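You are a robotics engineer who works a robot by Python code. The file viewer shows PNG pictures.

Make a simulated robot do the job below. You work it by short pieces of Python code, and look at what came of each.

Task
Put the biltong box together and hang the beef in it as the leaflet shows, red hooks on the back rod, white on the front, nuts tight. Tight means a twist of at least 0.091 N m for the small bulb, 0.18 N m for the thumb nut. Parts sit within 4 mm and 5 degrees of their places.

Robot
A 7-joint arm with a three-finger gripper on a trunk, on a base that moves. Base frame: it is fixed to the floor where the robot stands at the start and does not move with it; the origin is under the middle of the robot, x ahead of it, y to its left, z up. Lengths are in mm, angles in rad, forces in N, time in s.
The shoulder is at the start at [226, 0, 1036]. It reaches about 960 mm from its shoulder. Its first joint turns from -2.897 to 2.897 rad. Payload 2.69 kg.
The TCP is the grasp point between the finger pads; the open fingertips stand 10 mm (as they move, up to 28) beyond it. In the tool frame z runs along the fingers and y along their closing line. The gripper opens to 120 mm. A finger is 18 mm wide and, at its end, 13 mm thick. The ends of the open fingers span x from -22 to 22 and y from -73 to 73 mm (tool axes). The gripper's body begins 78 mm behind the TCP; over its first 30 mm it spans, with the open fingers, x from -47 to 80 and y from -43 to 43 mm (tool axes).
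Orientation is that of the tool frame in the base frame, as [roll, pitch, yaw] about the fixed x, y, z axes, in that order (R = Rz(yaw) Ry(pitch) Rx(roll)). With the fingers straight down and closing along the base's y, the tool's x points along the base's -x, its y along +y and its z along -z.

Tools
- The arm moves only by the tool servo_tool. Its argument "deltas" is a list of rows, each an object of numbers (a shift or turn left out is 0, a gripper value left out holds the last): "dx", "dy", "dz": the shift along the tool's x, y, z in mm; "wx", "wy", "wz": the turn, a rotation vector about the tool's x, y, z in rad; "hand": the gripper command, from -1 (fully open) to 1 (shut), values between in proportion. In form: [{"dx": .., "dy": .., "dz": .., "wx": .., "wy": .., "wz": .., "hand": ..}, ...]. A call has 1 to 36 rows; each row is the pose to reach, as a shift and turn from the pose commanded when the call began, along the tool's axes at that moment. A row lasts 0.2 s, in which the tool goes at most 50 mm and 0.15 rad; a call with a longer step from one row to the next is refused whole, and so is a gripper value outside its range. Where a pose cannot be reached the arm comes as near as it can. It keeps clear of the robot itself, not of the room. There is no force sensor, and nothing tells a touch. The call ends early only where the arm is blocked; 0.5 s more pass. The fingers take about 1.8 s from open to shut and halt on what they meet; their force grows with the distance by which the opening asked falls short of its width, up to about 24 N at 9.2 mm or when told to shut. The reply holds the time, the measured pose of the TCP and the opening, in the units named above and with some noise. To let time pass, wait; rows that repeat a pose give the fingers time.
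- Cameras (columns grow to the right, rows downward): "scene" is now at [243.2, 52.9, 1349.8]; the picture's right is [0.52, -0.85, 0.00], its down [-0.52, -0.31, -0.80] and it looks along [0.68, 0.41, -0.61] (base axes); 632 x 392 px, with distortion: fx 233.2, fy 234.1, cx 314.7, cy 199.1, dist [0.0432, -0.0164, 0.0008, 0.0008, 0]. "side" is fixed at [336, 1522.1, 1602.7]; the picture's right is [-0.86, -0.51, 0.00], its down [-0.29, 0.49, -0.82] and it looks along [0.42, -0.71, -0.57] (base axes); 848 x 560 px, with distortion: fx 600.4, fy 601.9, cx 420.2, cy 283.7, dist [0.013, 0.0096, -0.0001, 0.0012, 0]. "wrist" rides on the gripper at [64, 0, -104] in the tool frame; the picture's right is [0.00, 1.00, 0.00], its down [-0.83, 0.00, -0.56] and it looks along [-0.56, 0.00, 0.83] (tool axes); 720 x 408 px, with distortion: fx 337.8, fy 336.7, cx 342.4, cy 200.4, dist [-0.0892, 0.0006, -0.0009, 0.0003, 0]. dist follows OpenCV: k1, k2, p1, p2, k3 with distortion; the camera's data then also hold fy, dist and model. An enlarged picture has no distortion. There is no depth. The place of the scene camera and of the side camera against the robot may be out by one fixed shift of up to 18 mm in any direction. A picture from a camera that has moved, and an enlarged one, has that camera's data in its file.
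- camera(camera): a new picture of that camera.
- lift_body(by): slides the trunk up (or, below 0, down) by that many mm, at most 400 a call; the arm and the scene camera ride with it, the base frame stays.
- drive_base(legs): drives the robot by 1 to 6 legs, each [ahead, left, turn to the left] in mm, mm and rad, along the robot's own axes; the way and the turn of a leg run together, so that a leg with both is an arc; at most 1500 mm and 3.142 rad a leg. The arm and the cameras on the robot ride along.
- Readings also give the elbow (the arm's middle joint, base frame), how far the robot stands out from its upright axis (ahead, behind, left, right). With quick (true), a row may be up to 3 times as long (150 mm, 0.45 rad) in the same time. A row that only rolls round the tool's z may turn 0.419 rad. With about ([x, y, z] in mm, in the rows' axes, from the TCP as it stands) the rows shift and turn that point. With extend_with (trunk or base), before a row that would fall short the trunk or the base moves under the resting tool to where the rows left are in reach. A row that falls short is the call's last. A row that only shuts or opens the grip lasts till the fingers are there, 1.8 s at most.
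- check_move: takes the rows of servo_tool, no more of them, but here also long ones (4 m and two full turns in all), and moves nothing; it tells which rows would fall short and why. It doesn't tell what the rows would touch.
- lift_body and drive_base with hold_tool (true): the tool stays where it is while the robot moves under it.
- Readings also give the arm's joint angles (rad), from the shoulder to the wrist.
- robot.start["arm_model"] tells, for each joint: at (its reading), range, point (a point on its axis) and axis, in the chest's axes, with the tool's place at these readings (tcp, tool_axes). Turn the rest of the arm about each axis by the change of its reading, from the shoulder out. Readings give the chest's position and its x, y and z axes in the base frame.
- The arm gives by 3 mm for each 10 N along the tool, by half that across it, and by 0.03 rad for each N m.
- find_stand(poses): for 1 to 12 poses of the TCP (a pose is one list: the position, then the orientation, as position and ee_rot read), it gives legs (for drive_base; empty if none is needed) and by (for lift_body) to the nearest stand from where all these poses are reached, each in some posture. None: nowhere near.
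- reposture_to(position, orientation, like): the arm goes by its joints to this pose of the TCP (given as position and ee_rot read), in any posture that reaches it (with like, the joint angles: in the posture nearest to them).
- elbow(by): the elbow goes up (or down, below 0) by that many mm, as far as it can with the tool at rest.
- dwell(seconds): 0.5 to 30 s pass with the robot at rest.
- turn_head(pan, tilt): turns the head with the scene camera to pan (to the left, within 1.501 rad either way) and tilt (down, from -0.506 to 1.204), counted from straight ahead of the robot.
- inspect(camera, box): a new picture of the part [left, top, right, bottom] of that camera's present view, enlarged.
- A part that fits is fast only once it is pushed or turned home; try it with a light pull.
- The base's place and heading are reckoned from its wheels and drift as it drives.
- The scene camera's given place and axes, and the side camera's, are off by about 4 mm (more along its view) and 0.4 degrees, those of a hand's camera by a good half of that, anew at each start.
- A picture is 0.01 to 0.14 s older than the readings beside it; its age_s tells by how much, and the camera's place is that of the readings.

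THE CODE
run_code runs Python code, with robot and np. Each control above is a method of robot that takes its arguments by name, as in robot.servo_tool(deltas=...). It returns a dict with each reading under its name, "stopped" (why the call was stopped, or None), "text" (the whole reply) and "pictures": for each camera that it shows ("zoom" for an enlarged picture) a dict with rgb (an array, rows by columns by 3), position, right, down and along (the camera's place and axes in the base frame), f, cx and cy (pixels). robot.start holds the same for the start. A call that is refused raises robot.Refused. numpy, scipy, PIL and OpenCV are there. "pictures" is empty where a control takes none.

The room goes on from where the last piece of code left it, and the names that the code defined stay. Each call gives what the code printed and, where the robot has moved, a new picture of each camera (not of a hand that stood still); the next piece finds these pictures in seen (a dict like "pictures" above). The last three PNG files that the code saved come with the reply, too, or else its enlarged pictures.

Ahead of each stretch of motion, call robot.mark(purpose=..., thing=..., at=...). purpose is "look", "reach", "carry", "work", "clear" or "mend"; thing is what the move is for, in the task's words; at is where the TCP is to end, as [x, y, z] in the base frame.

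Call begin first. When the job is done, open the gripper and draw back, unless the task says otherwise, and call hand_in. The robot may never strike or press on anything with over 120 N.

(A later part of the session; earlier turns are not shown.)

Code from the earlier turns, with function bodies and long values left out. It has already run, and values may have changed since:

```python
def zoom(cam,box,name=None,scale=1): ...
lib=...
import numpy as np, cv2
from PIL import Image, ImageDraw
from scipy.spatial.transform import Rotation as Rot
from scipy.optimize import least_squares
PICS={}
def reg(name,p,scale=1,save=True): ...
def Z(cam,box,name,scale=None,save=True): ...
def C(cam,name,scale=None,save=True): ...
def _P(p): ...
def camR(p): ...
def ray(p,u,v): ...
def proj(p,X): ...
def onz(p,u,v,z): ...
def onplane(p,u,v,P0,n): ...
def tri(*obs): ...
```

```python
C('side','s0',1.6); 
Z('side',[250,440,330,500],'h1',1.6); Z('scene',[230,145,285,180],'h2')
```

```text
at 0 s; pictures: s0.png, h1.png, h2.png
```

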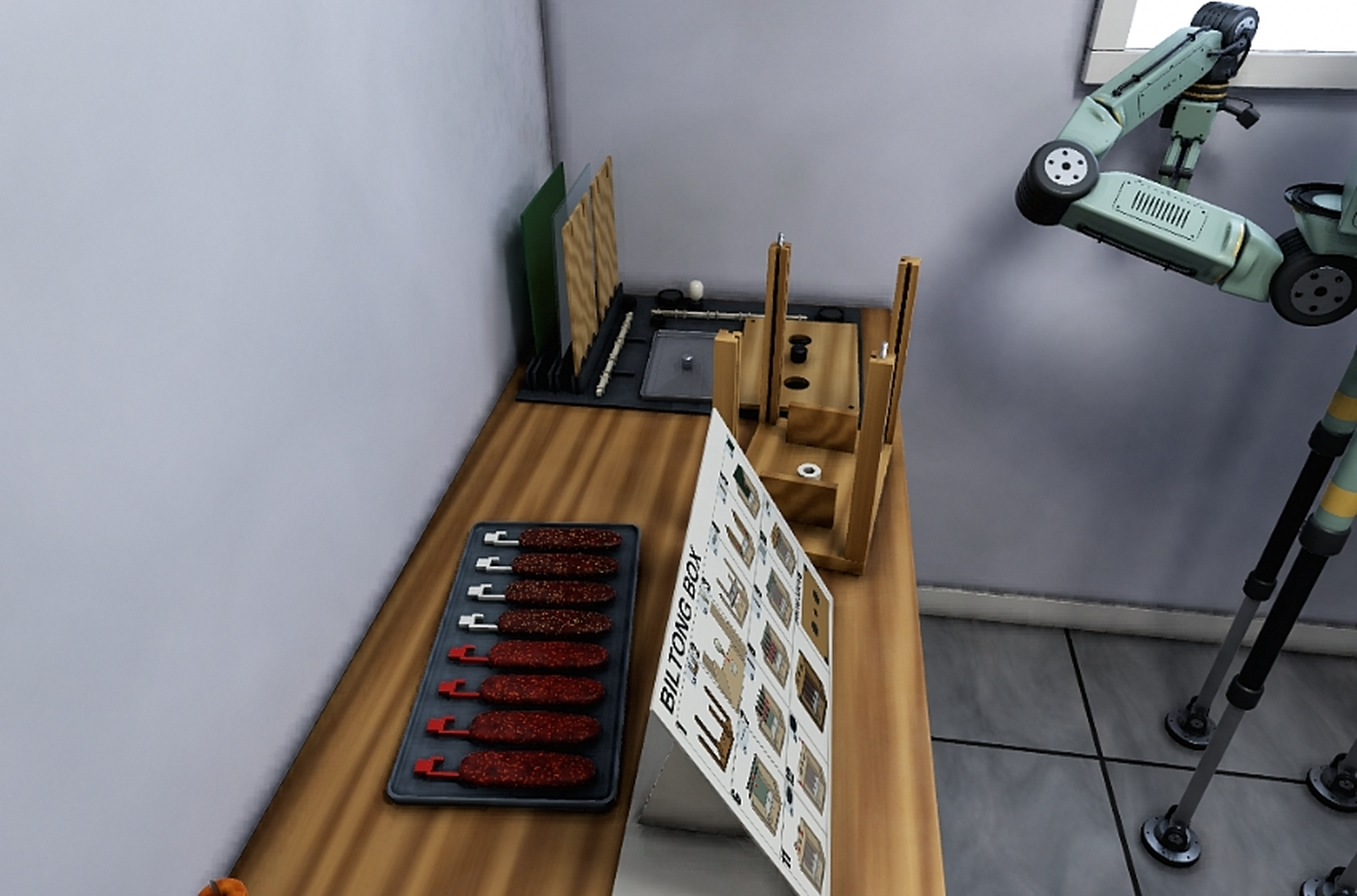

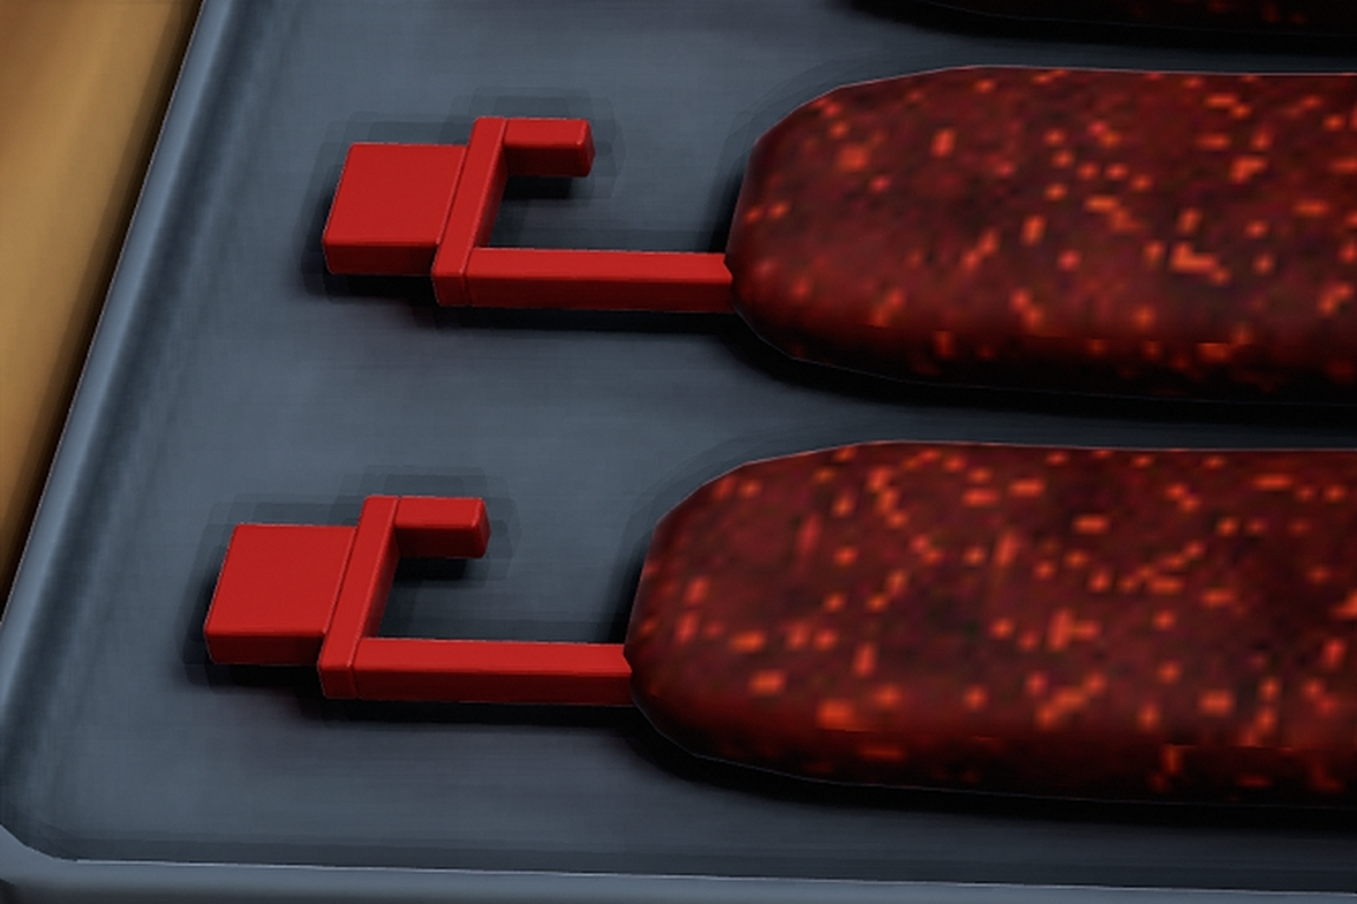

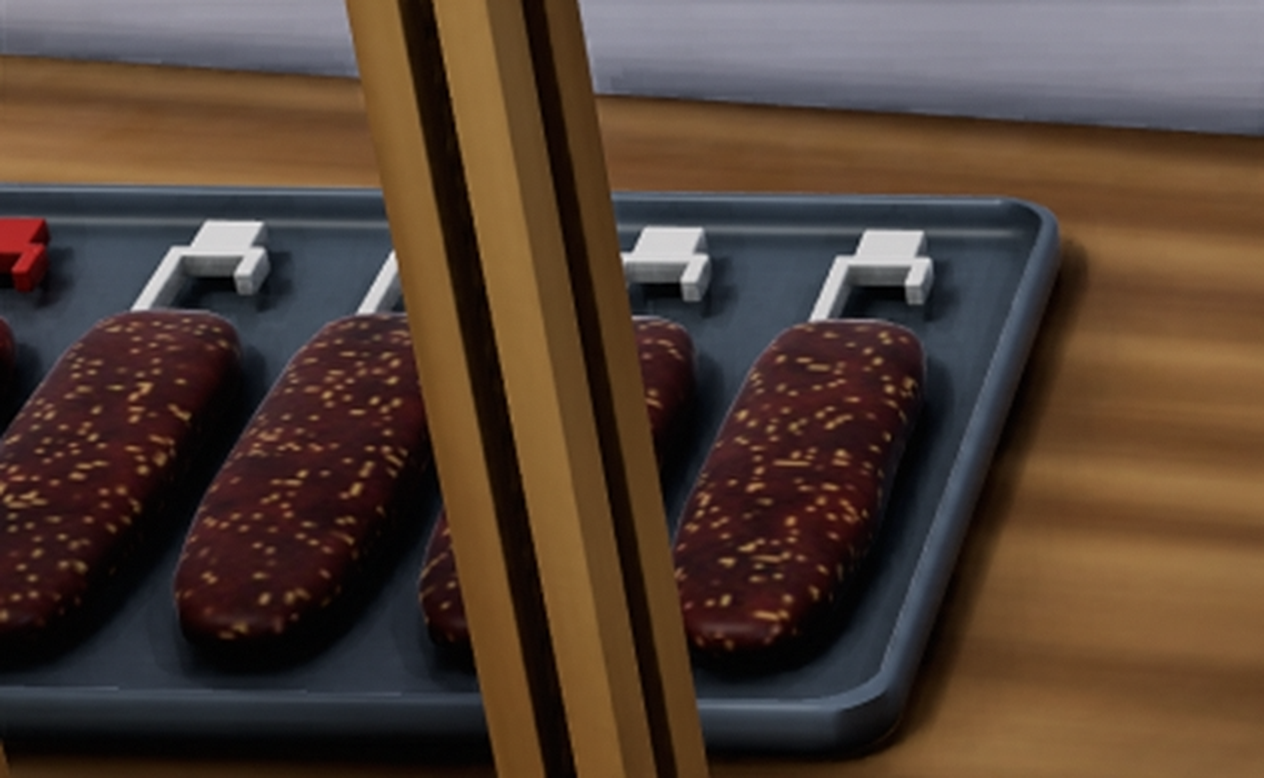

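```python
zt=790
fe=[onz('s0',u,v,zt) for u,v in [(897,365),(916,585),(944,890)]]
be=[onz('s0',u,v,zt) for u,v in [(518,368),(400,565),(238,860)]]
print(fe,be)
d=fe[0]-fe[2]; print('front edge ang',np.degrees(np.arctan2(d[1],d[0])))
d=be[0]-be[2]; print('back edge ang',np.degrees(np.arctan2(d[1],d[0])))
a=np.radians(22.0)
eV=np.array([np.cos(a),np.sin(a),0]); eU=np.array([-np.sin(a),np.cos(a),0])
def bf(X): X=np.array(X); return np.array([X@eV,X@eU,X[2]])
for n,X in [('fe',fe),('be',be)]: print(n,[bf(x) for x in X])
print('right edge',bf(onz('sc',1155,513,zt)),bf(onz('sc',372,468,zt)))
print('wall foot',[bf(onz('s0',u,v,0)) for u,v in [(920,612),(1340,653)]])
for n,(u,v,z) in dict(bulb=(584,432,850),vent1=(510,467,808),vent2=(980,519,808),nut1=(390,483,810),nut2=(475,534,810),rod1a=(300,745,812),rod1b=(392,525,812),rod2a=(455,517,812),rod2b=(908,537,812),mat1=(57,776,794),mat2=(1066,508,794),trayc1=(422,765,803),trayc2=(466,575,803),lid1=(731,537,815),lid2=(1056,557,815)).items():
    print(n,onz('sc',u,v,z),bf(onz('sc',u,v,z)))
for n,X in dict(FL=[616,608,1111],BR=[846.7,385,1113],sock=[731.7,496.9,832],lidk=[886.4,194.4,839.7],trayk=[1048,286,821],sp1=[1168.25,444.5,1074],sp2=[1297.3,126.7,1075],g1=[1254.8,433.8,1074.5],g2=[1351.7,198.3,1075],wt=[1041.7,810,802]).items(): print(n,bf(X))
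# hook
zh=803
H={n:onz('h1',u,v,zh) for n,(u,v) in dict(tabA=(233,524),tabB=(205,630),tabC=(326,634),tabD=(354,527),barA=(366,496),barB=(319,667),barC=(353,668),barD=(398,497),legE=(485,499),legF=(478,528),legG=(393,526),shA=(361,639),shB=(622,646),shC=(627,673)).items()}
e1=H['shC']-H['barB']; e1/=np.linalg.norm(e1); e2=np.cross([0,0,1],e1)
print('strip dir',np.degrees(np.arctan2(e1[1],e1[0])))
for n,X in H.items(): print(n,(X-H['tabA'])@e1,(X-H['tabA'])@e2)
print(bf(H['tabA']))
for u,v in [(857,735),(491,748),(600,686),(600,778)]:
    X=onz('se',u,v,802); print((X-H['tabA'])@e1,(X-H['tabA'])@e2)
print('leaflet',bf(tri(('sa',369,102),('sb',381,470))[0]), bf(onz('s0',650,711,1090)))
```

```text
[array([750.09,  78.6 , 790.  ]), array([535.7 , 599.05, 790.  ]), array([380.31, 974.42, 790.  ])] [array([1303.88,  421.85,  790.  ]), array([1113.67,  901.61,  790.  ]), array([ 948.59, 1280.28,  790.  ])]
front edge ang -67.56958465925682
back edge ang -67.51591600690442
fe [array([ 724.92, -208.11,  790.  ]), array([721.1 , 354.76, 790.  ]), array([717.64, 761.  , 790.  ])]
be [array([1366.96,  -97.31,  790.  ]), array([1370.32,  418.77,  790.  ]), array([1359.11,  831.71,  790.  ])]
right edge [ 728.65 -426.78  790.  ] [1246.45 -414.7   790.  ]
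wall foot [array([ 560.49, -455.31,    0.  ]), array([-358.27, -471.28,    0.  ])]
bulb [1152.39   74.53  850.  ] [1096.4  -362.59  850.  ]
vent1 [1212.43   66.41  808.  ] [1149.02 -392.6   808.  ]
vent2 [916.72 -21.02 808.  ] [ 842.09 -362.9   808.  ]
nut1 [1264.57  130.79  810.  ] [1221.48 -352.45  810.  ]
nut2 [1178.64  165.21  810.  ] [1154.7  -288.34  810.  ]
rod1a [1123.67  438.18  812.  ] [1206.    -14.66  812.  ]
rod1b [1227.94  184.73  812.  ] [1207.73 -288.72  812.  ]
rod2a [1199.92  154.74  812.  ] [1170.51 -306.03  812.  ]
rod2b [942.33  33.29 812.  ] [ 886.19 -322.13  812.  ]
mat1 [1237.79  510.19  794.  ] [1338.78    9.35  794.  ]
mat2 [885.31 -91.9  794.  ] [ 786.42 -416.85  794.  ]
trayc1 [1062.84  409.15  803.  ] [1138.72  -18.79  803.  ]
trayc2 [1161.35  204.01  803.  ] [1153.21 -245.9   803.  ]
lid1 [1034.5   95.5  815. ] [ 994.95 -298.98  815.  ]
lid2 [850.71  17.28 815.  ] [ 795.24 -302.66  815.  ]
FL [ 798.91  332.97 1111.  ]
BR [ 929.27   39.79 1113.  ]
sock [864.56 186.62 832.  ]
lidk [ 894.68 -151.81  839.7 ]
trayk [1078.83 -127.41  821.  ]
sp1 [1249.7  -25.5 1074. ]
sp2 [1250.3 -368.5 1075. ]
g1 [1325.93  -67.84 1074.5 ]
g2 [1327.56 -322.5  1075.  ]
wt [1269.28  360.79  802.  ]
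strip dir -150.41211944257634
tabA 0.0 0.0
tabB 0.3114903833176073 -13.428030898260346
tabC 13.119545829817316 -13.633723814770978
tabD 12.926980584776729 -0.08650620131569317
barA 13.284117925822201 3.907324390419315
barB 13.348898696462188 -17.744934339416293
barC 16.92950462036653 -17.786674614840663
barD 16.719037421888014 3.8575219547281776
legE 26.033630842821367 3.81436289389798
legF 26.107333473526353 0.08923289426617709
legG 17.034436921022646 0.1363323418687685
shA 16.93296308941396 -14.171408252707979
shB 44.46220508050565 -14.411463453217282
shC 45.67863446347072 -17.744934339416293
[1231.56  710.49  803.  ]
178.77576192255228 -6.201995647716548
45.04952700297002 -14.992321223333974
80.27065684081705 13.555316640437363
87.25115806949367 -26.97909168152882
leaflet [ 975.76  398.43 1051.82] [ 964.85  854.45 1090.  ]
at 0 s; pictures: none, as the robot has not moved
```

```python
for u,v in [(1190,728),(1170,843),(1335,785),(1340,890)]: print(onz('s0',u,v,10))
Z('side',[640,0,848,140],'r1'); Z('side',[600,180,848,560],'r2'); Z('scene',[90,200,400,392],'r3')
```

```text
[ 101.99 -159.26   10.  ]
[ 98.77 144.65  10.  ]
[-152.31 -154.91   10.  ]
[-164.53   88.3    10.  ]
at 0 s; pictures: r1.png, r2.png, r3.png
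```

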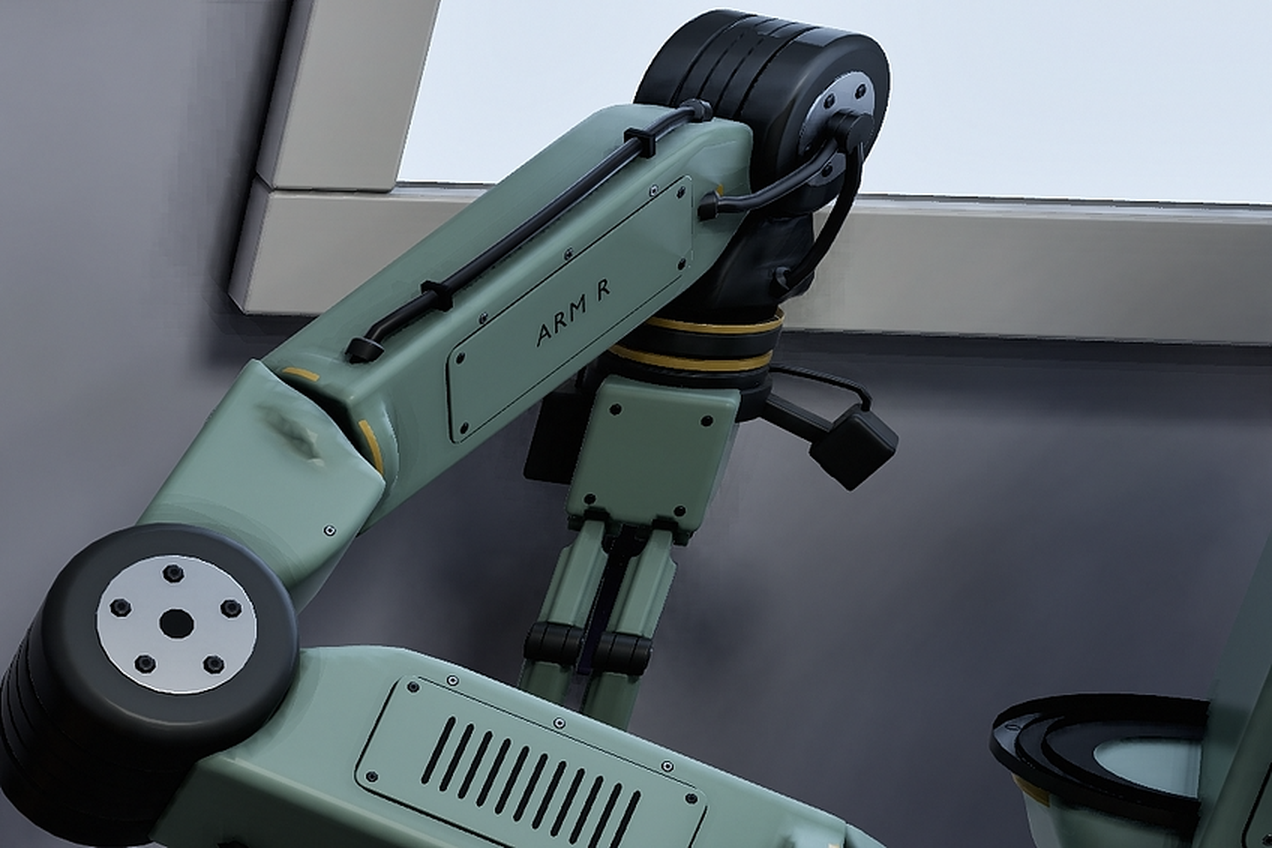

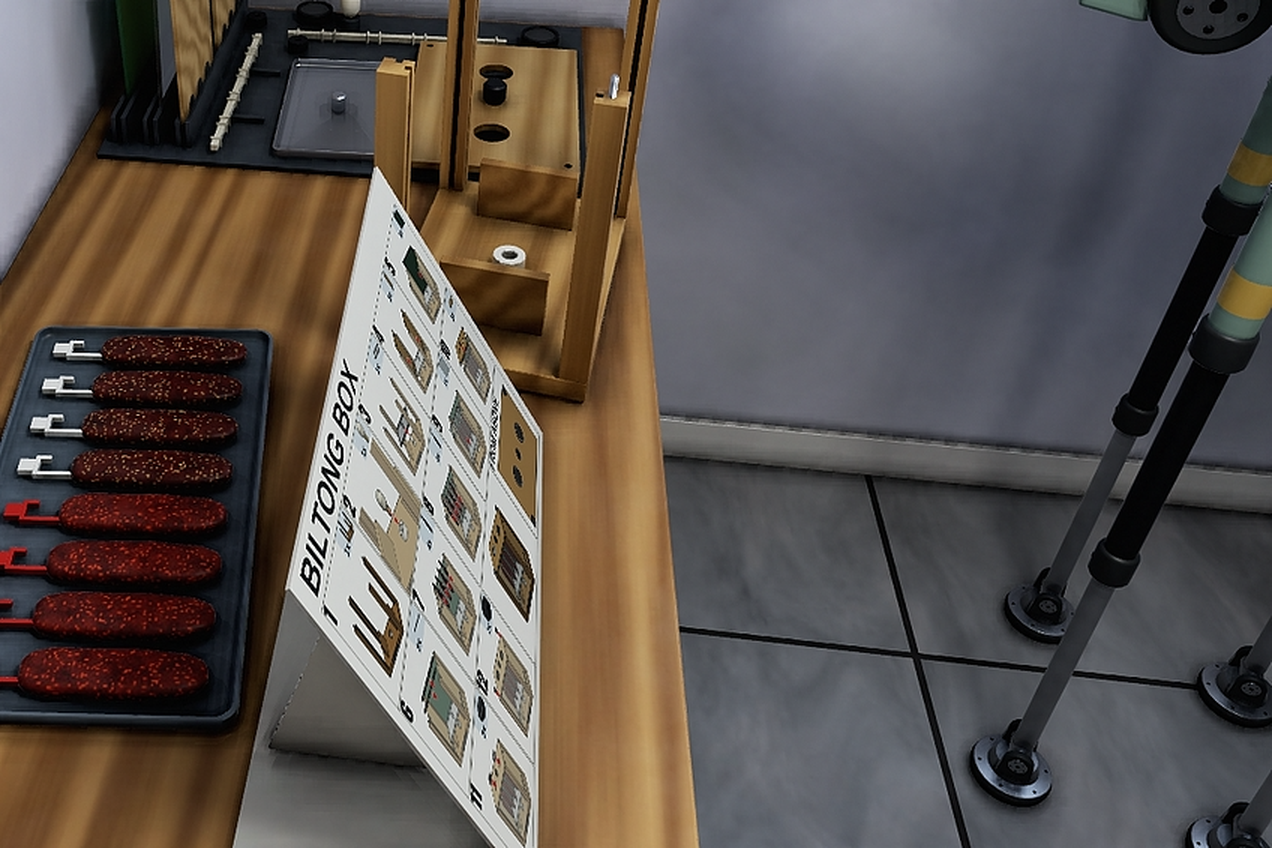

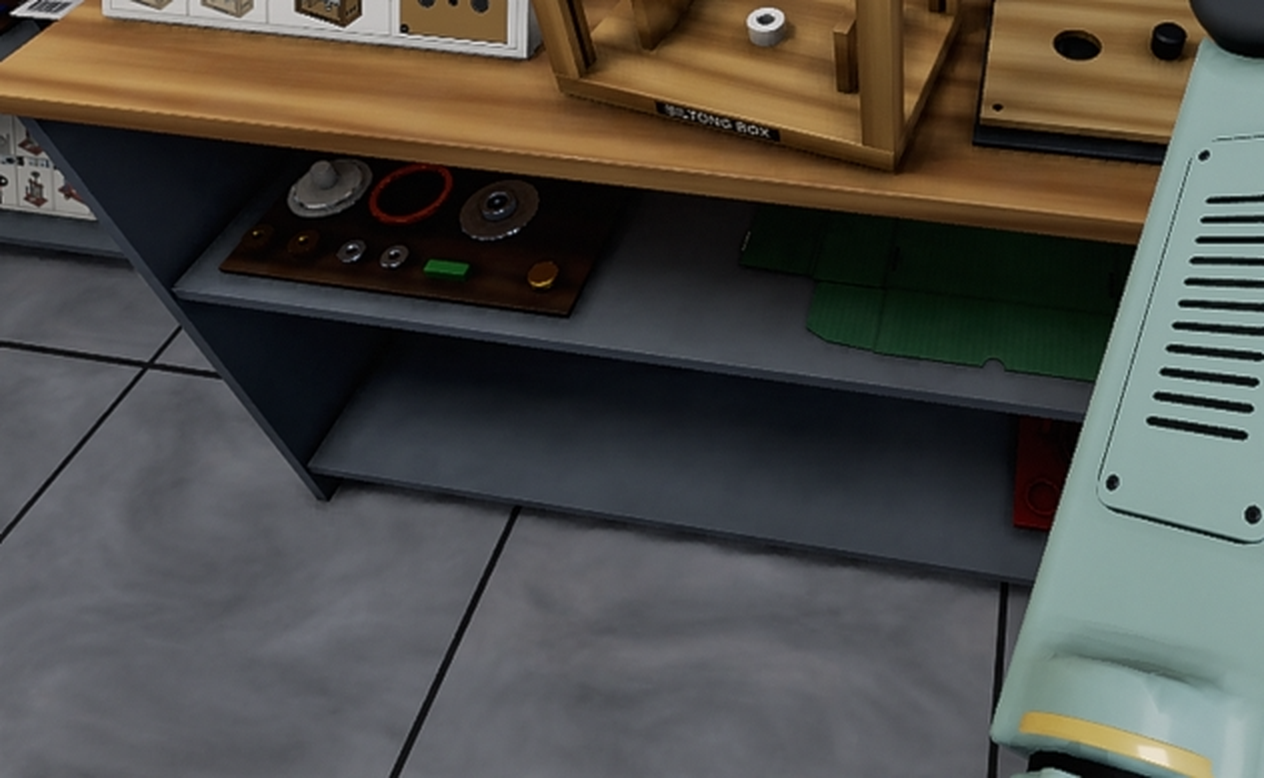

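```python
print('side foot',bf(onz('r3',325,498,0)), 'top front-left',bf(onz('r3',2,92,790)))
for z in [40,60,80,100]: print(z,bf(onz('r3',312,467,z)),bf(onz('r3',1030,578,z)))
def vline(p1,p2):
    A=[];b=[]
    for o in p1+p2:
        o_,d=ray(*o); n=np.array([-d[1],d[0]]); n/=np.linalg.norm(n); A.append(n); b.append(n@o_[:2])
    return np.linalg.lstsq(np.array(A),np.array(b),rcond=None)[0]
c=vline([('sc',160,10),('sc',166,150)],[('sd',884,2),('sd',806,215)])
print('corner',bf([c[0],c[1],0]))
r=robot.check_move(deltas=[{'dz':-100},{'dz':-150},{'dz':-200}]); print(r)
print(robot.find_stand(poses=[[1152,74,860,np.pi,0,np.pi]]))
```

```text
side foot [749.03 856.52   0.  ] top front-left [717.84 816.3  790.  ]
40 [769.12 873.96  40.  ] [ 786.63 -102.79   40.  ]
60 [761.12 859.97  60.  ] [ 778.37 -101.86   60.  ]
80 [753.12 845.99  80.  ] [ 770.1  -100.94   80.  ]
100 [745.13 832.   100.  ] [ 761.84 -100.01  100.  ]
corner [1376.08 -428.      0.  ]
{'stopped': None, 'text': 'would fall short: row 2, 3 (row 2: joint 2, 6 at its end (1 is at the shoulder); short by 8.0 mm and 0.0 rad; no clear posture reaches the last pose from here; it does with the tool turned by [-0.262, 0.0, 0.0] rad about the base axes; with extend_with the robot looks for a place from which the rows are in reach)', 'would fall short': 'row 2, 3 (row 2: joint 2, 6 at its end (1 is at the shoulder); short by 8.0 mm and 0.0 rad; no clear posture reaches the last pose from here; it does with the tool turned by [-0.262, 0.0, 0.0] rad about the base axes; with extend_with the robot looks for a place from which the rows are in reach)', 'pictures': {}}
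{'stopped': None, 'text': 'legs: [[375.0, 75.0, 0.0]]\nby: 0.0', 'legs': [[375.0, 75.0, 0.0]], 'by': 0.0, 'pictures': {}}
at 0 s; pictures: scene, wrist, side
```

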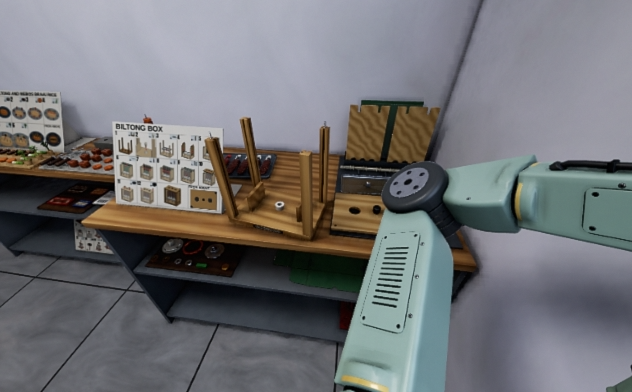

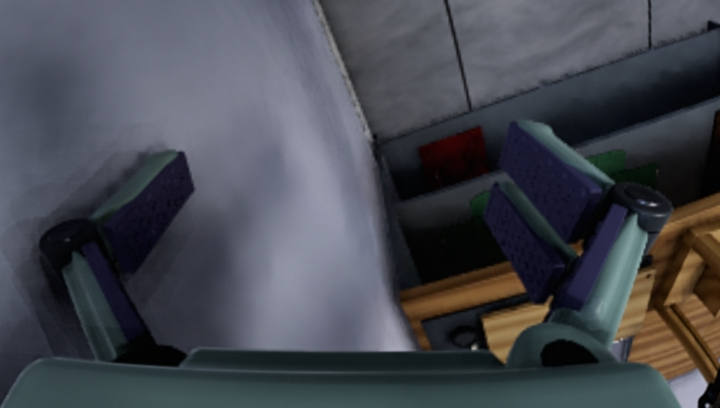

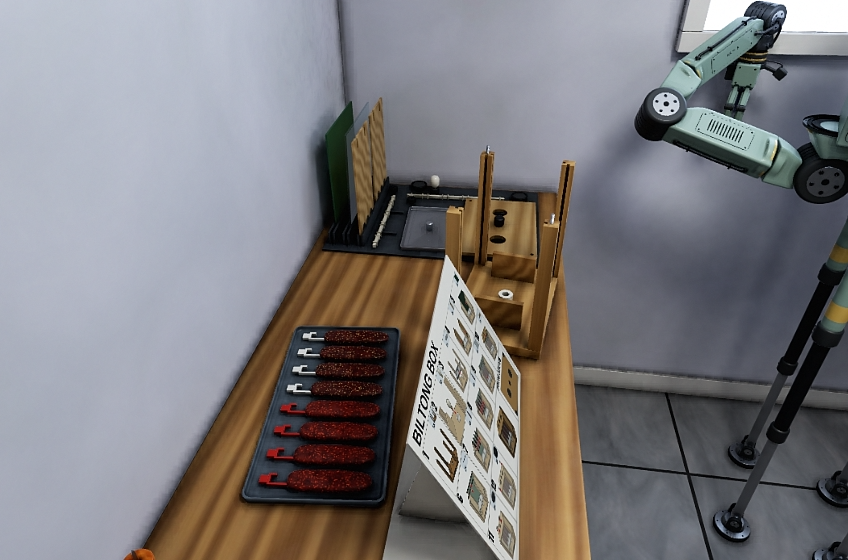

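```python
lib2=r'''
AM=robot.start['arm_model']
Q0=np.array(AM['at']); QR=np.array(AM['range']); JP=np.array(AM['point']); JA=np.array(AM['axis']); JA=JA/np.linalg.norm(JA,axis=1)[:,None]
TCP0=np.array(AM['tcp']); TA0=np.array(AM['tool_axes']).T
u_,s_,vt_=np.linalg.svd(TA0); TA0=u_@vt_
def rodr(a,t):
    K=np.array([[0,-a[2],a[1]],[a[2],0,-a[0]],[-a[1],a[0],0]]); return np.eye(3)+np.sin(t)*K+(1-np.cos(t))*K@K
def Rz(a): return rodr([0,0,1],a)
def fk_all(q):
    R=np.eye(3); t=np.zeros(3); pts=[];axs=[];Ts=[]
    for i in range(7):
        pts.append(R@JP[i]+t); axs.append(R@JA[i])
        Ri=rodr(JA[i],q[i]-Q0[i]); t=R@(JP[i]-Ri@JP[i])+t; R=R@Ri; Ts.append((R,t))
    return R@TCP0+t,R@TA0,np.array(pts),np.array(axs),Ts
def state(r):
    return dict(p=np.array(r['position']),R=Rot.from_euler('xyz',r['ee_rot']).as_matrix(),q=np.array(r['joint angles']),w=r['grip_width'],
      c=np.array(r['chest position']),Rc=Rz(r['robot x, y, heading'][2]),base=np.array(r['robot x, y, heading']),t=r['time_s'],el=np.array(r['elbow']))
def draw(name,items,out=None,crop=None):
    p=PICS[name]; im=Image.fromarray(p['rgb']); s=p['scale']
    im=im.resize((int(round(im.width*s)),int(round(im.height*s))),Image.LANCZOS); d=ImageDraw.Draw(im)
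    for it in items:
        X,col=it[0],it[1]; uv=proj(name,X)
        if len(uv)==1: u,v=uv[0]; d.line([u-6,v,u+6,v],fill=col); d.line([u,v-6,u,v+6],fill=col)
        else: d.line([tuple(x) for x in uv],fill=col)
    if crop: im=im.crop(crop)
    im.save((out or name)+'.png')
def circ(c,ax,r,n=48):
    ax=np.array(ax,float); ax/=np.linalg.norm(ax); a=np.cross(ax,[0,0,1]) if abs(ax[2])<0.9 else np.cross(ax,[1,0,0]); a/=np.linalg.norm(a); b=np.cross(ax,a)
    t=np.linspace(0,2*np.pi,n+1); return np.array(c)+r*(np.outer(np.cos(t),a)+np.outer(np.sin(t),b))
'''
open('lib2.py','w').write(lib2); exec(lib2)
S=state(robot.start)
p,R,pts,axs,_=fk_all(S['q']); W=pts@S['Rc'].T+S['c']; A=axs@S['Rc'].T
print(S['Rc']@p+S['c'],S['p'])
def on_axis(pic,u,v,P,a):
    o,d=ray(pic,u,v); M=np.array([a,-d]).T; s=np.linalg.lstsq(M,o-P,rcond=None)[0]; return s[0],(o+d*s[1])-(P+a*s[0])
print('wrist cap',on_axis('r1',837,128,W[5],A[5]))
print('elbow cap side',on_axis('r1',177,623,W[3],A[3]))
print('elbow cap scene',on_axis('sd',675,445,W[3],A[3]))
print('shoulder cap side',on_axis('s0',1318,288,W[1],A[1]))
it=[(circ(W[5]+A[5]*s,A[5],42),'red') for s in (-45,45)]+[(circ(W[3]+A[3]*s,A[3],53),'yellow') for s in (-55,55)]
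it+=[(circ(S['p']-S['R'][:,2]*s,[0,0,1],40),'cyan') for s in (140,165)]
for x in (-22,-4,4,22): it.append(([S['p']+S['R']@np.array([x,73,z]) for z in (-40,10)],'magenta'))
it.append(([S['p']+S['R']@np.array([64,0,-104])],'lime'))
draw('r1',it)
C('wrist','w0')
it=[]
for x0,x1,y in [(-22,-4,60),(4,22,60),(-9,9,-60)]:
    it.append(([S['p']+S['R']@np.array(v) for v in [(x0,y,10),(x1,y,10),(x1,y,-28),(x0,y,-28),(x0,y,10)]],'lime'))
draw('w0',it)
```

```text
[ 435.39 -235.3  1057.86] [ 437.  -235.3 1056.5]
wrist cap (np.float64(40.02980730515197), array([-1.05, -1.75,  9.91]))
elbow cap side (np.float64(-59.51013674004397), array([-3.77, -0.2 , -1.21]))
elbow cap scene (np.float64(-55.76489080048249), array([-0.86,  1.22, -1.24]))
shoulder cap side (np.float64(-40.572357546059195), array([-8.37, -1.93,  7.02]))
at 0 s; pictures: r1.png, w0.png
```

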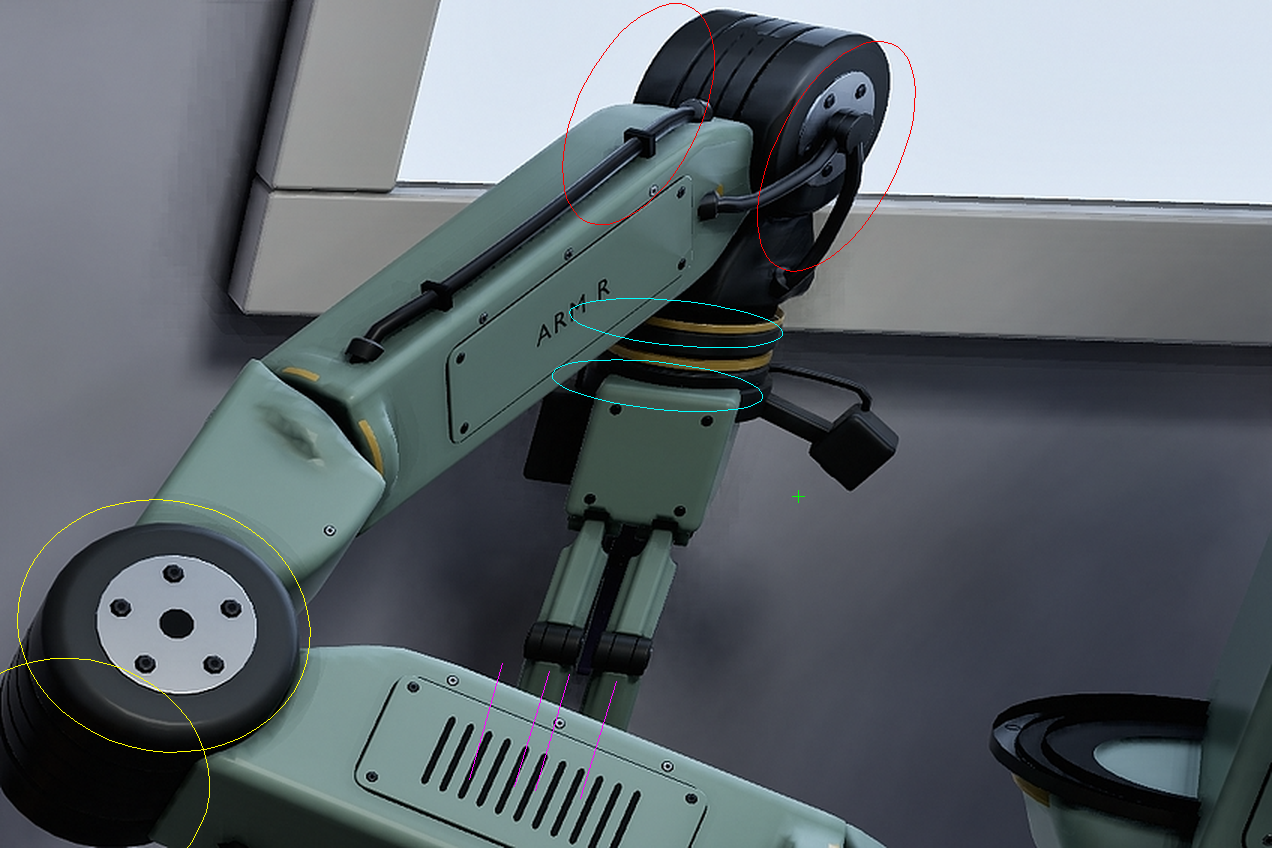

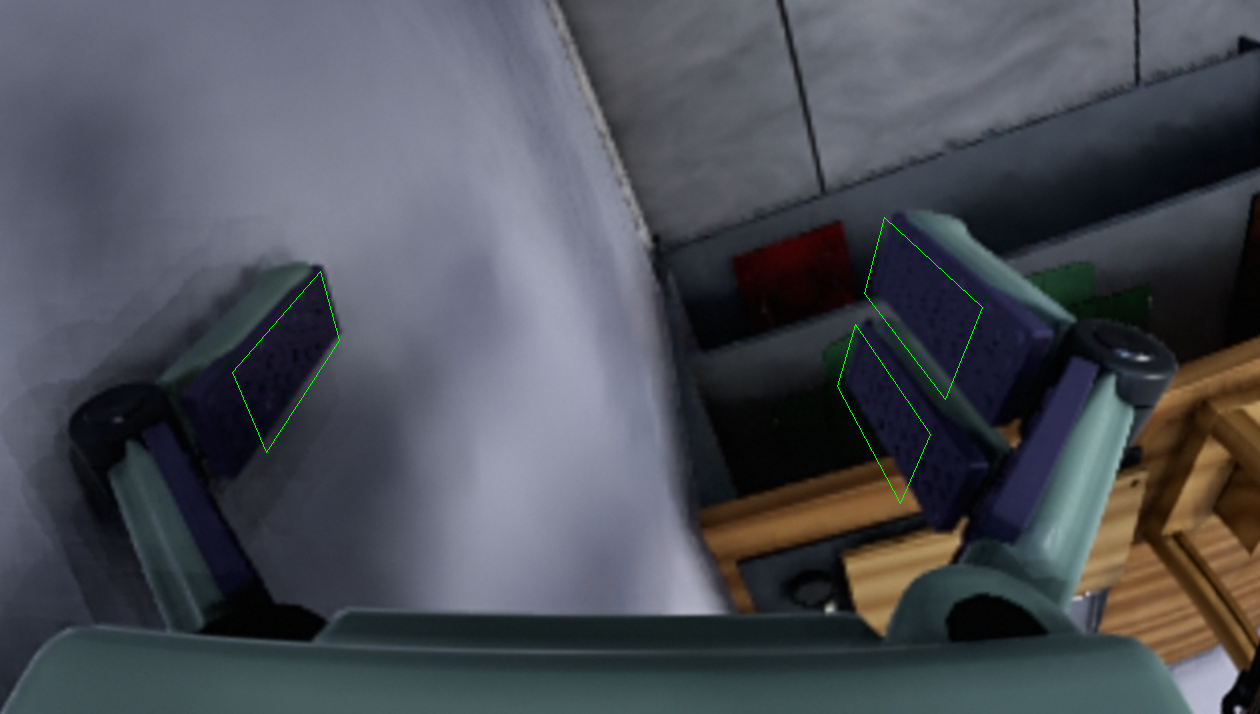

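```python
def ZP(cam,X,half,name,scale=None,save=True):
    # zoom about a world point
    ref=C(cam,'_ref',1,save=False)
    u,v=proj('_ref',X)[0]; H,W=ref['rgb'].shape[:2]; hv=half*H/W
    l=min(max(u-half,0),W-2*half); t=min(max(v-hv,0),H-2*hv)
    return Z(cam,[l,t,l+2*half,t+2*hv],name,scale,save)
def sheet(names,out,cols=2):
    ims=[]
    for n in names:
        p=PICS[n]; im=Image.fromarray(p['rgb']); s=p['scale']; ims.append(im.resize((int(round(im.width*s)),int(round(im.height*s))),Image.LANCZOS))
    w=max(i.width for i in ims); h=max(i.height for i in ims); rows=(len(ims)+cols-1)//cols
    o=Image.new('RGB',(w*cols,h*rows))
    for k,i in enumerate(ims): o.paste(i,((k%cols)*w,(k//cols)*h))
    o.save(out+'.png'); print(out,'tile',w,h)
posts=dict(FL=[616,608,1096],FR=[677,342,1094],BR=[847,385,1096],BL=[787,650,1094])
for k,X in posts.items():
    ZP('side',X,24,'ps'+k,0.8,save=False); ZP('scene',X,18,'pc'+k,1.0,save=False)
sheet(['ps'+k for k in posts],'t1'); sheet(['pc'+k for k in posts],'t2')
```

```text
t1 tile 678 452
t2 tile 632 389
at 0 s; pictures: t1.png, t2.png
```

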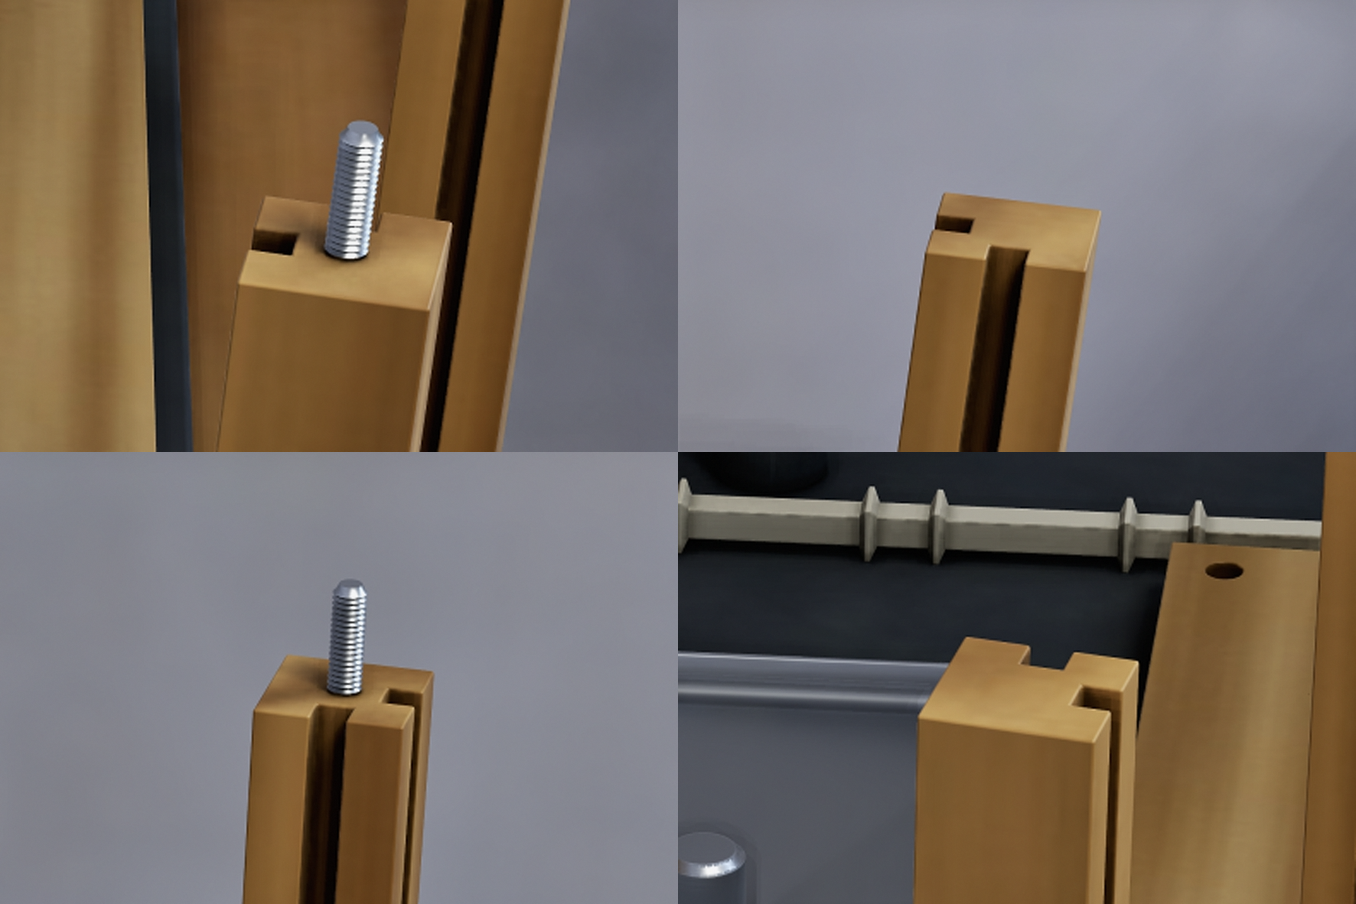

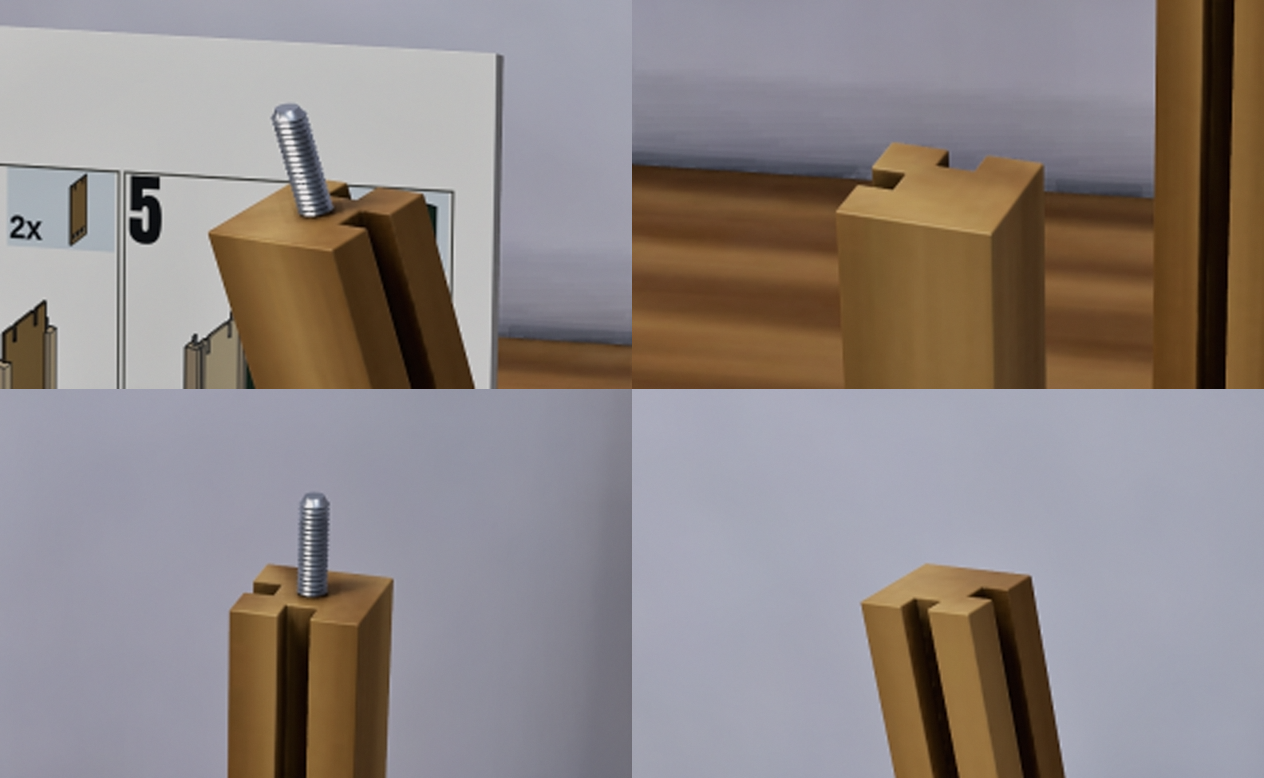

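```python
sideo={'FL':dict(BR=(265,196),FR=(452,222),BL=(239,284),FL=(430,310),S=(363,127)),
'FR':dict(BR=(943,192),FR=(1101,210),BL=(927,253),FL=(1087,271)),
'BR':dict(BR=(287,656),FR=(434,672),BL=(254,712),FL=(404,728),S=(351,583)),
'BL':dict(BR=(966,637),FR=(1139,661),BL=(919,716),FL=(1094,742))}
sceo={'FL':dict(FL=(209,233),FR=(332,251),BR=(422,194),S=(287,108)),
'FR':dict(FL=(836,210),FR=(991,236),BR=(1044,164),BL=(891,142)),
'BR':dict(FL=(230,611),FR=(359,626),BR=(393,578),BL=(269,564),S=(314,496)),
'BL':dict(FL=(862,602),FR=(968,615),BR=(1032,576),BL=(927,563))}
PT={}
for k in sceo:
    for c in sceo[k]:
        u,v=sceo[k][c]; u2,v2=sideo[k][c]
        X,res=tri(('pc'+k,u%632,v%389),('ps'+k,u2%678,v2%452)); PT[k,c]=X; print(k,c,X,res)
sg={'F':-1,'B':1,'L':1,'R':-1}
def mdl(x,k,c):
    cx,cy,cz,th,a,b,h,sh=x
    l=np.array([sg[k[0]]*a,sg[k[1]]*b,0.])
    l+= np.array([0,0,sh]) if c=='S' else np.array([sg[c[0]]*h,sg[c[1]]*h,0])
    return Rz(th)@l+[cx,cy,cz]
f=least_squares(lambda x:np.concatenate([mdl(x,*k)-X for k,X in PT.items()]),[731,497,1094,0.23,90,135,11,20])
print(f.x,np.degrees(f.x[3]),np.abs(f.fun).max())
B0=f.x.copy()
def boxl(X): return Rz(-B0[3])@(np.array(X)-B0[:3])
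for k,pts in {'FR':[(985,259),(1026,264),(989,246),(1029,250),(937,215),(974,219),(933,229),(971,234),(943,192),(1087,271)],'BL':[(1030,646),(1021,664),(1064,670),(1074,652),(1083,685),(1073,705),(1111,711),(966,637),(1094,742)]}.items():
    for u,v in pts: print(k,boxl(onz('ps'+k,u%678,v%452,B0[2])))
```

```text
FL FL [ 600.05  617.36 1092.46] [0.78 0.78]
FL FR [ 605.9   592.69 1092.68] [0.64 0.64]
FL BR [ 630.71  599.03 1092.74] [0.58 0.58]
FL S [ 615.45  608.1  1111.74] [0.52 0.52]
FR FL [ 662.18  352.46 1094.16] [0.62 0.62]
FR FR [ 668.12  327.69 1094.05] [0.24 0.24]
FR BR [ 693.29  333.8  1094.05] [0.31 0.31]
FR BL [ 687.08  358.79 1094.  ] [0.49 0.49]
BR FL [ 831.28  393.51 1093.75] [0.32 0.32]
BR FR [ 837.28  368.79 1093.78] [0.29 0.29]
BR BR [ 862.24  375.02 1093.82] [0.46 0.46]
BR BL [ 856.52  399.53 1093.64] [0.57 0.57]
BR S [ 846.83  384.38 1112.98] [0.14 0.14]
BL FL [ 769.31  659.06 1092.61] [0.57 0.57]
BL FR [ 774.99  634.3  1092.73] [0.42 0.42]
BL BR [ 800.04  640.26 1092.66] [0.48 0.48]
BL BL [ 794.17  665.08 1092.75] [0.59 0.59]
[ 731.1   496.33 1093.32    0.23   87.06  136.18   12.79   19.03] 13.357724007594166 0.8610980332964573
FR [ -84.17 -124.59    0.  ]
FR [ -90.79 -124.57    0.  ]
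FR [ -84.21 -130.14    0.  ]
FR [ -90.66 -130.47    0.  ]
FR [ -74.58 -140.46    0.  ]
FR [ -80.62 -140.63    0.  ]
FR [ -74.62 -134.41    0.  ]
FR [ -80.84 -134.22    0.  ]
FR [ -74.43 -150.47    0.  ]
FR [-100.6  -124.71    0.  ]
BL [ 90.05 126.19   0.  ]
BL [ 89.85 131.99   0.  ]
BL [ 83.5  131.93   0.  ]
BL [ 83.54 126.09   0.  ]
BL [ 79.76 135.58   0.  ]
BL [ 79.58 141.92   0.  ]
BL [ 73.99 142.06   0.  ]
BL [ 99.57 126.25   0.  ]
BL [ 73.96 151.82   0.  ]
at 0 s; pictures: none, as the robot has not moved
```

```python
Z('side',[318,120,378,160],'p1',1.6); Z('side',[340,92,400,132],'p2',1.6); Z('scene',[345,94,395,125],'p3')
```

```text
at 0 s; pictures: p1.png, p2.png, p3.png
```

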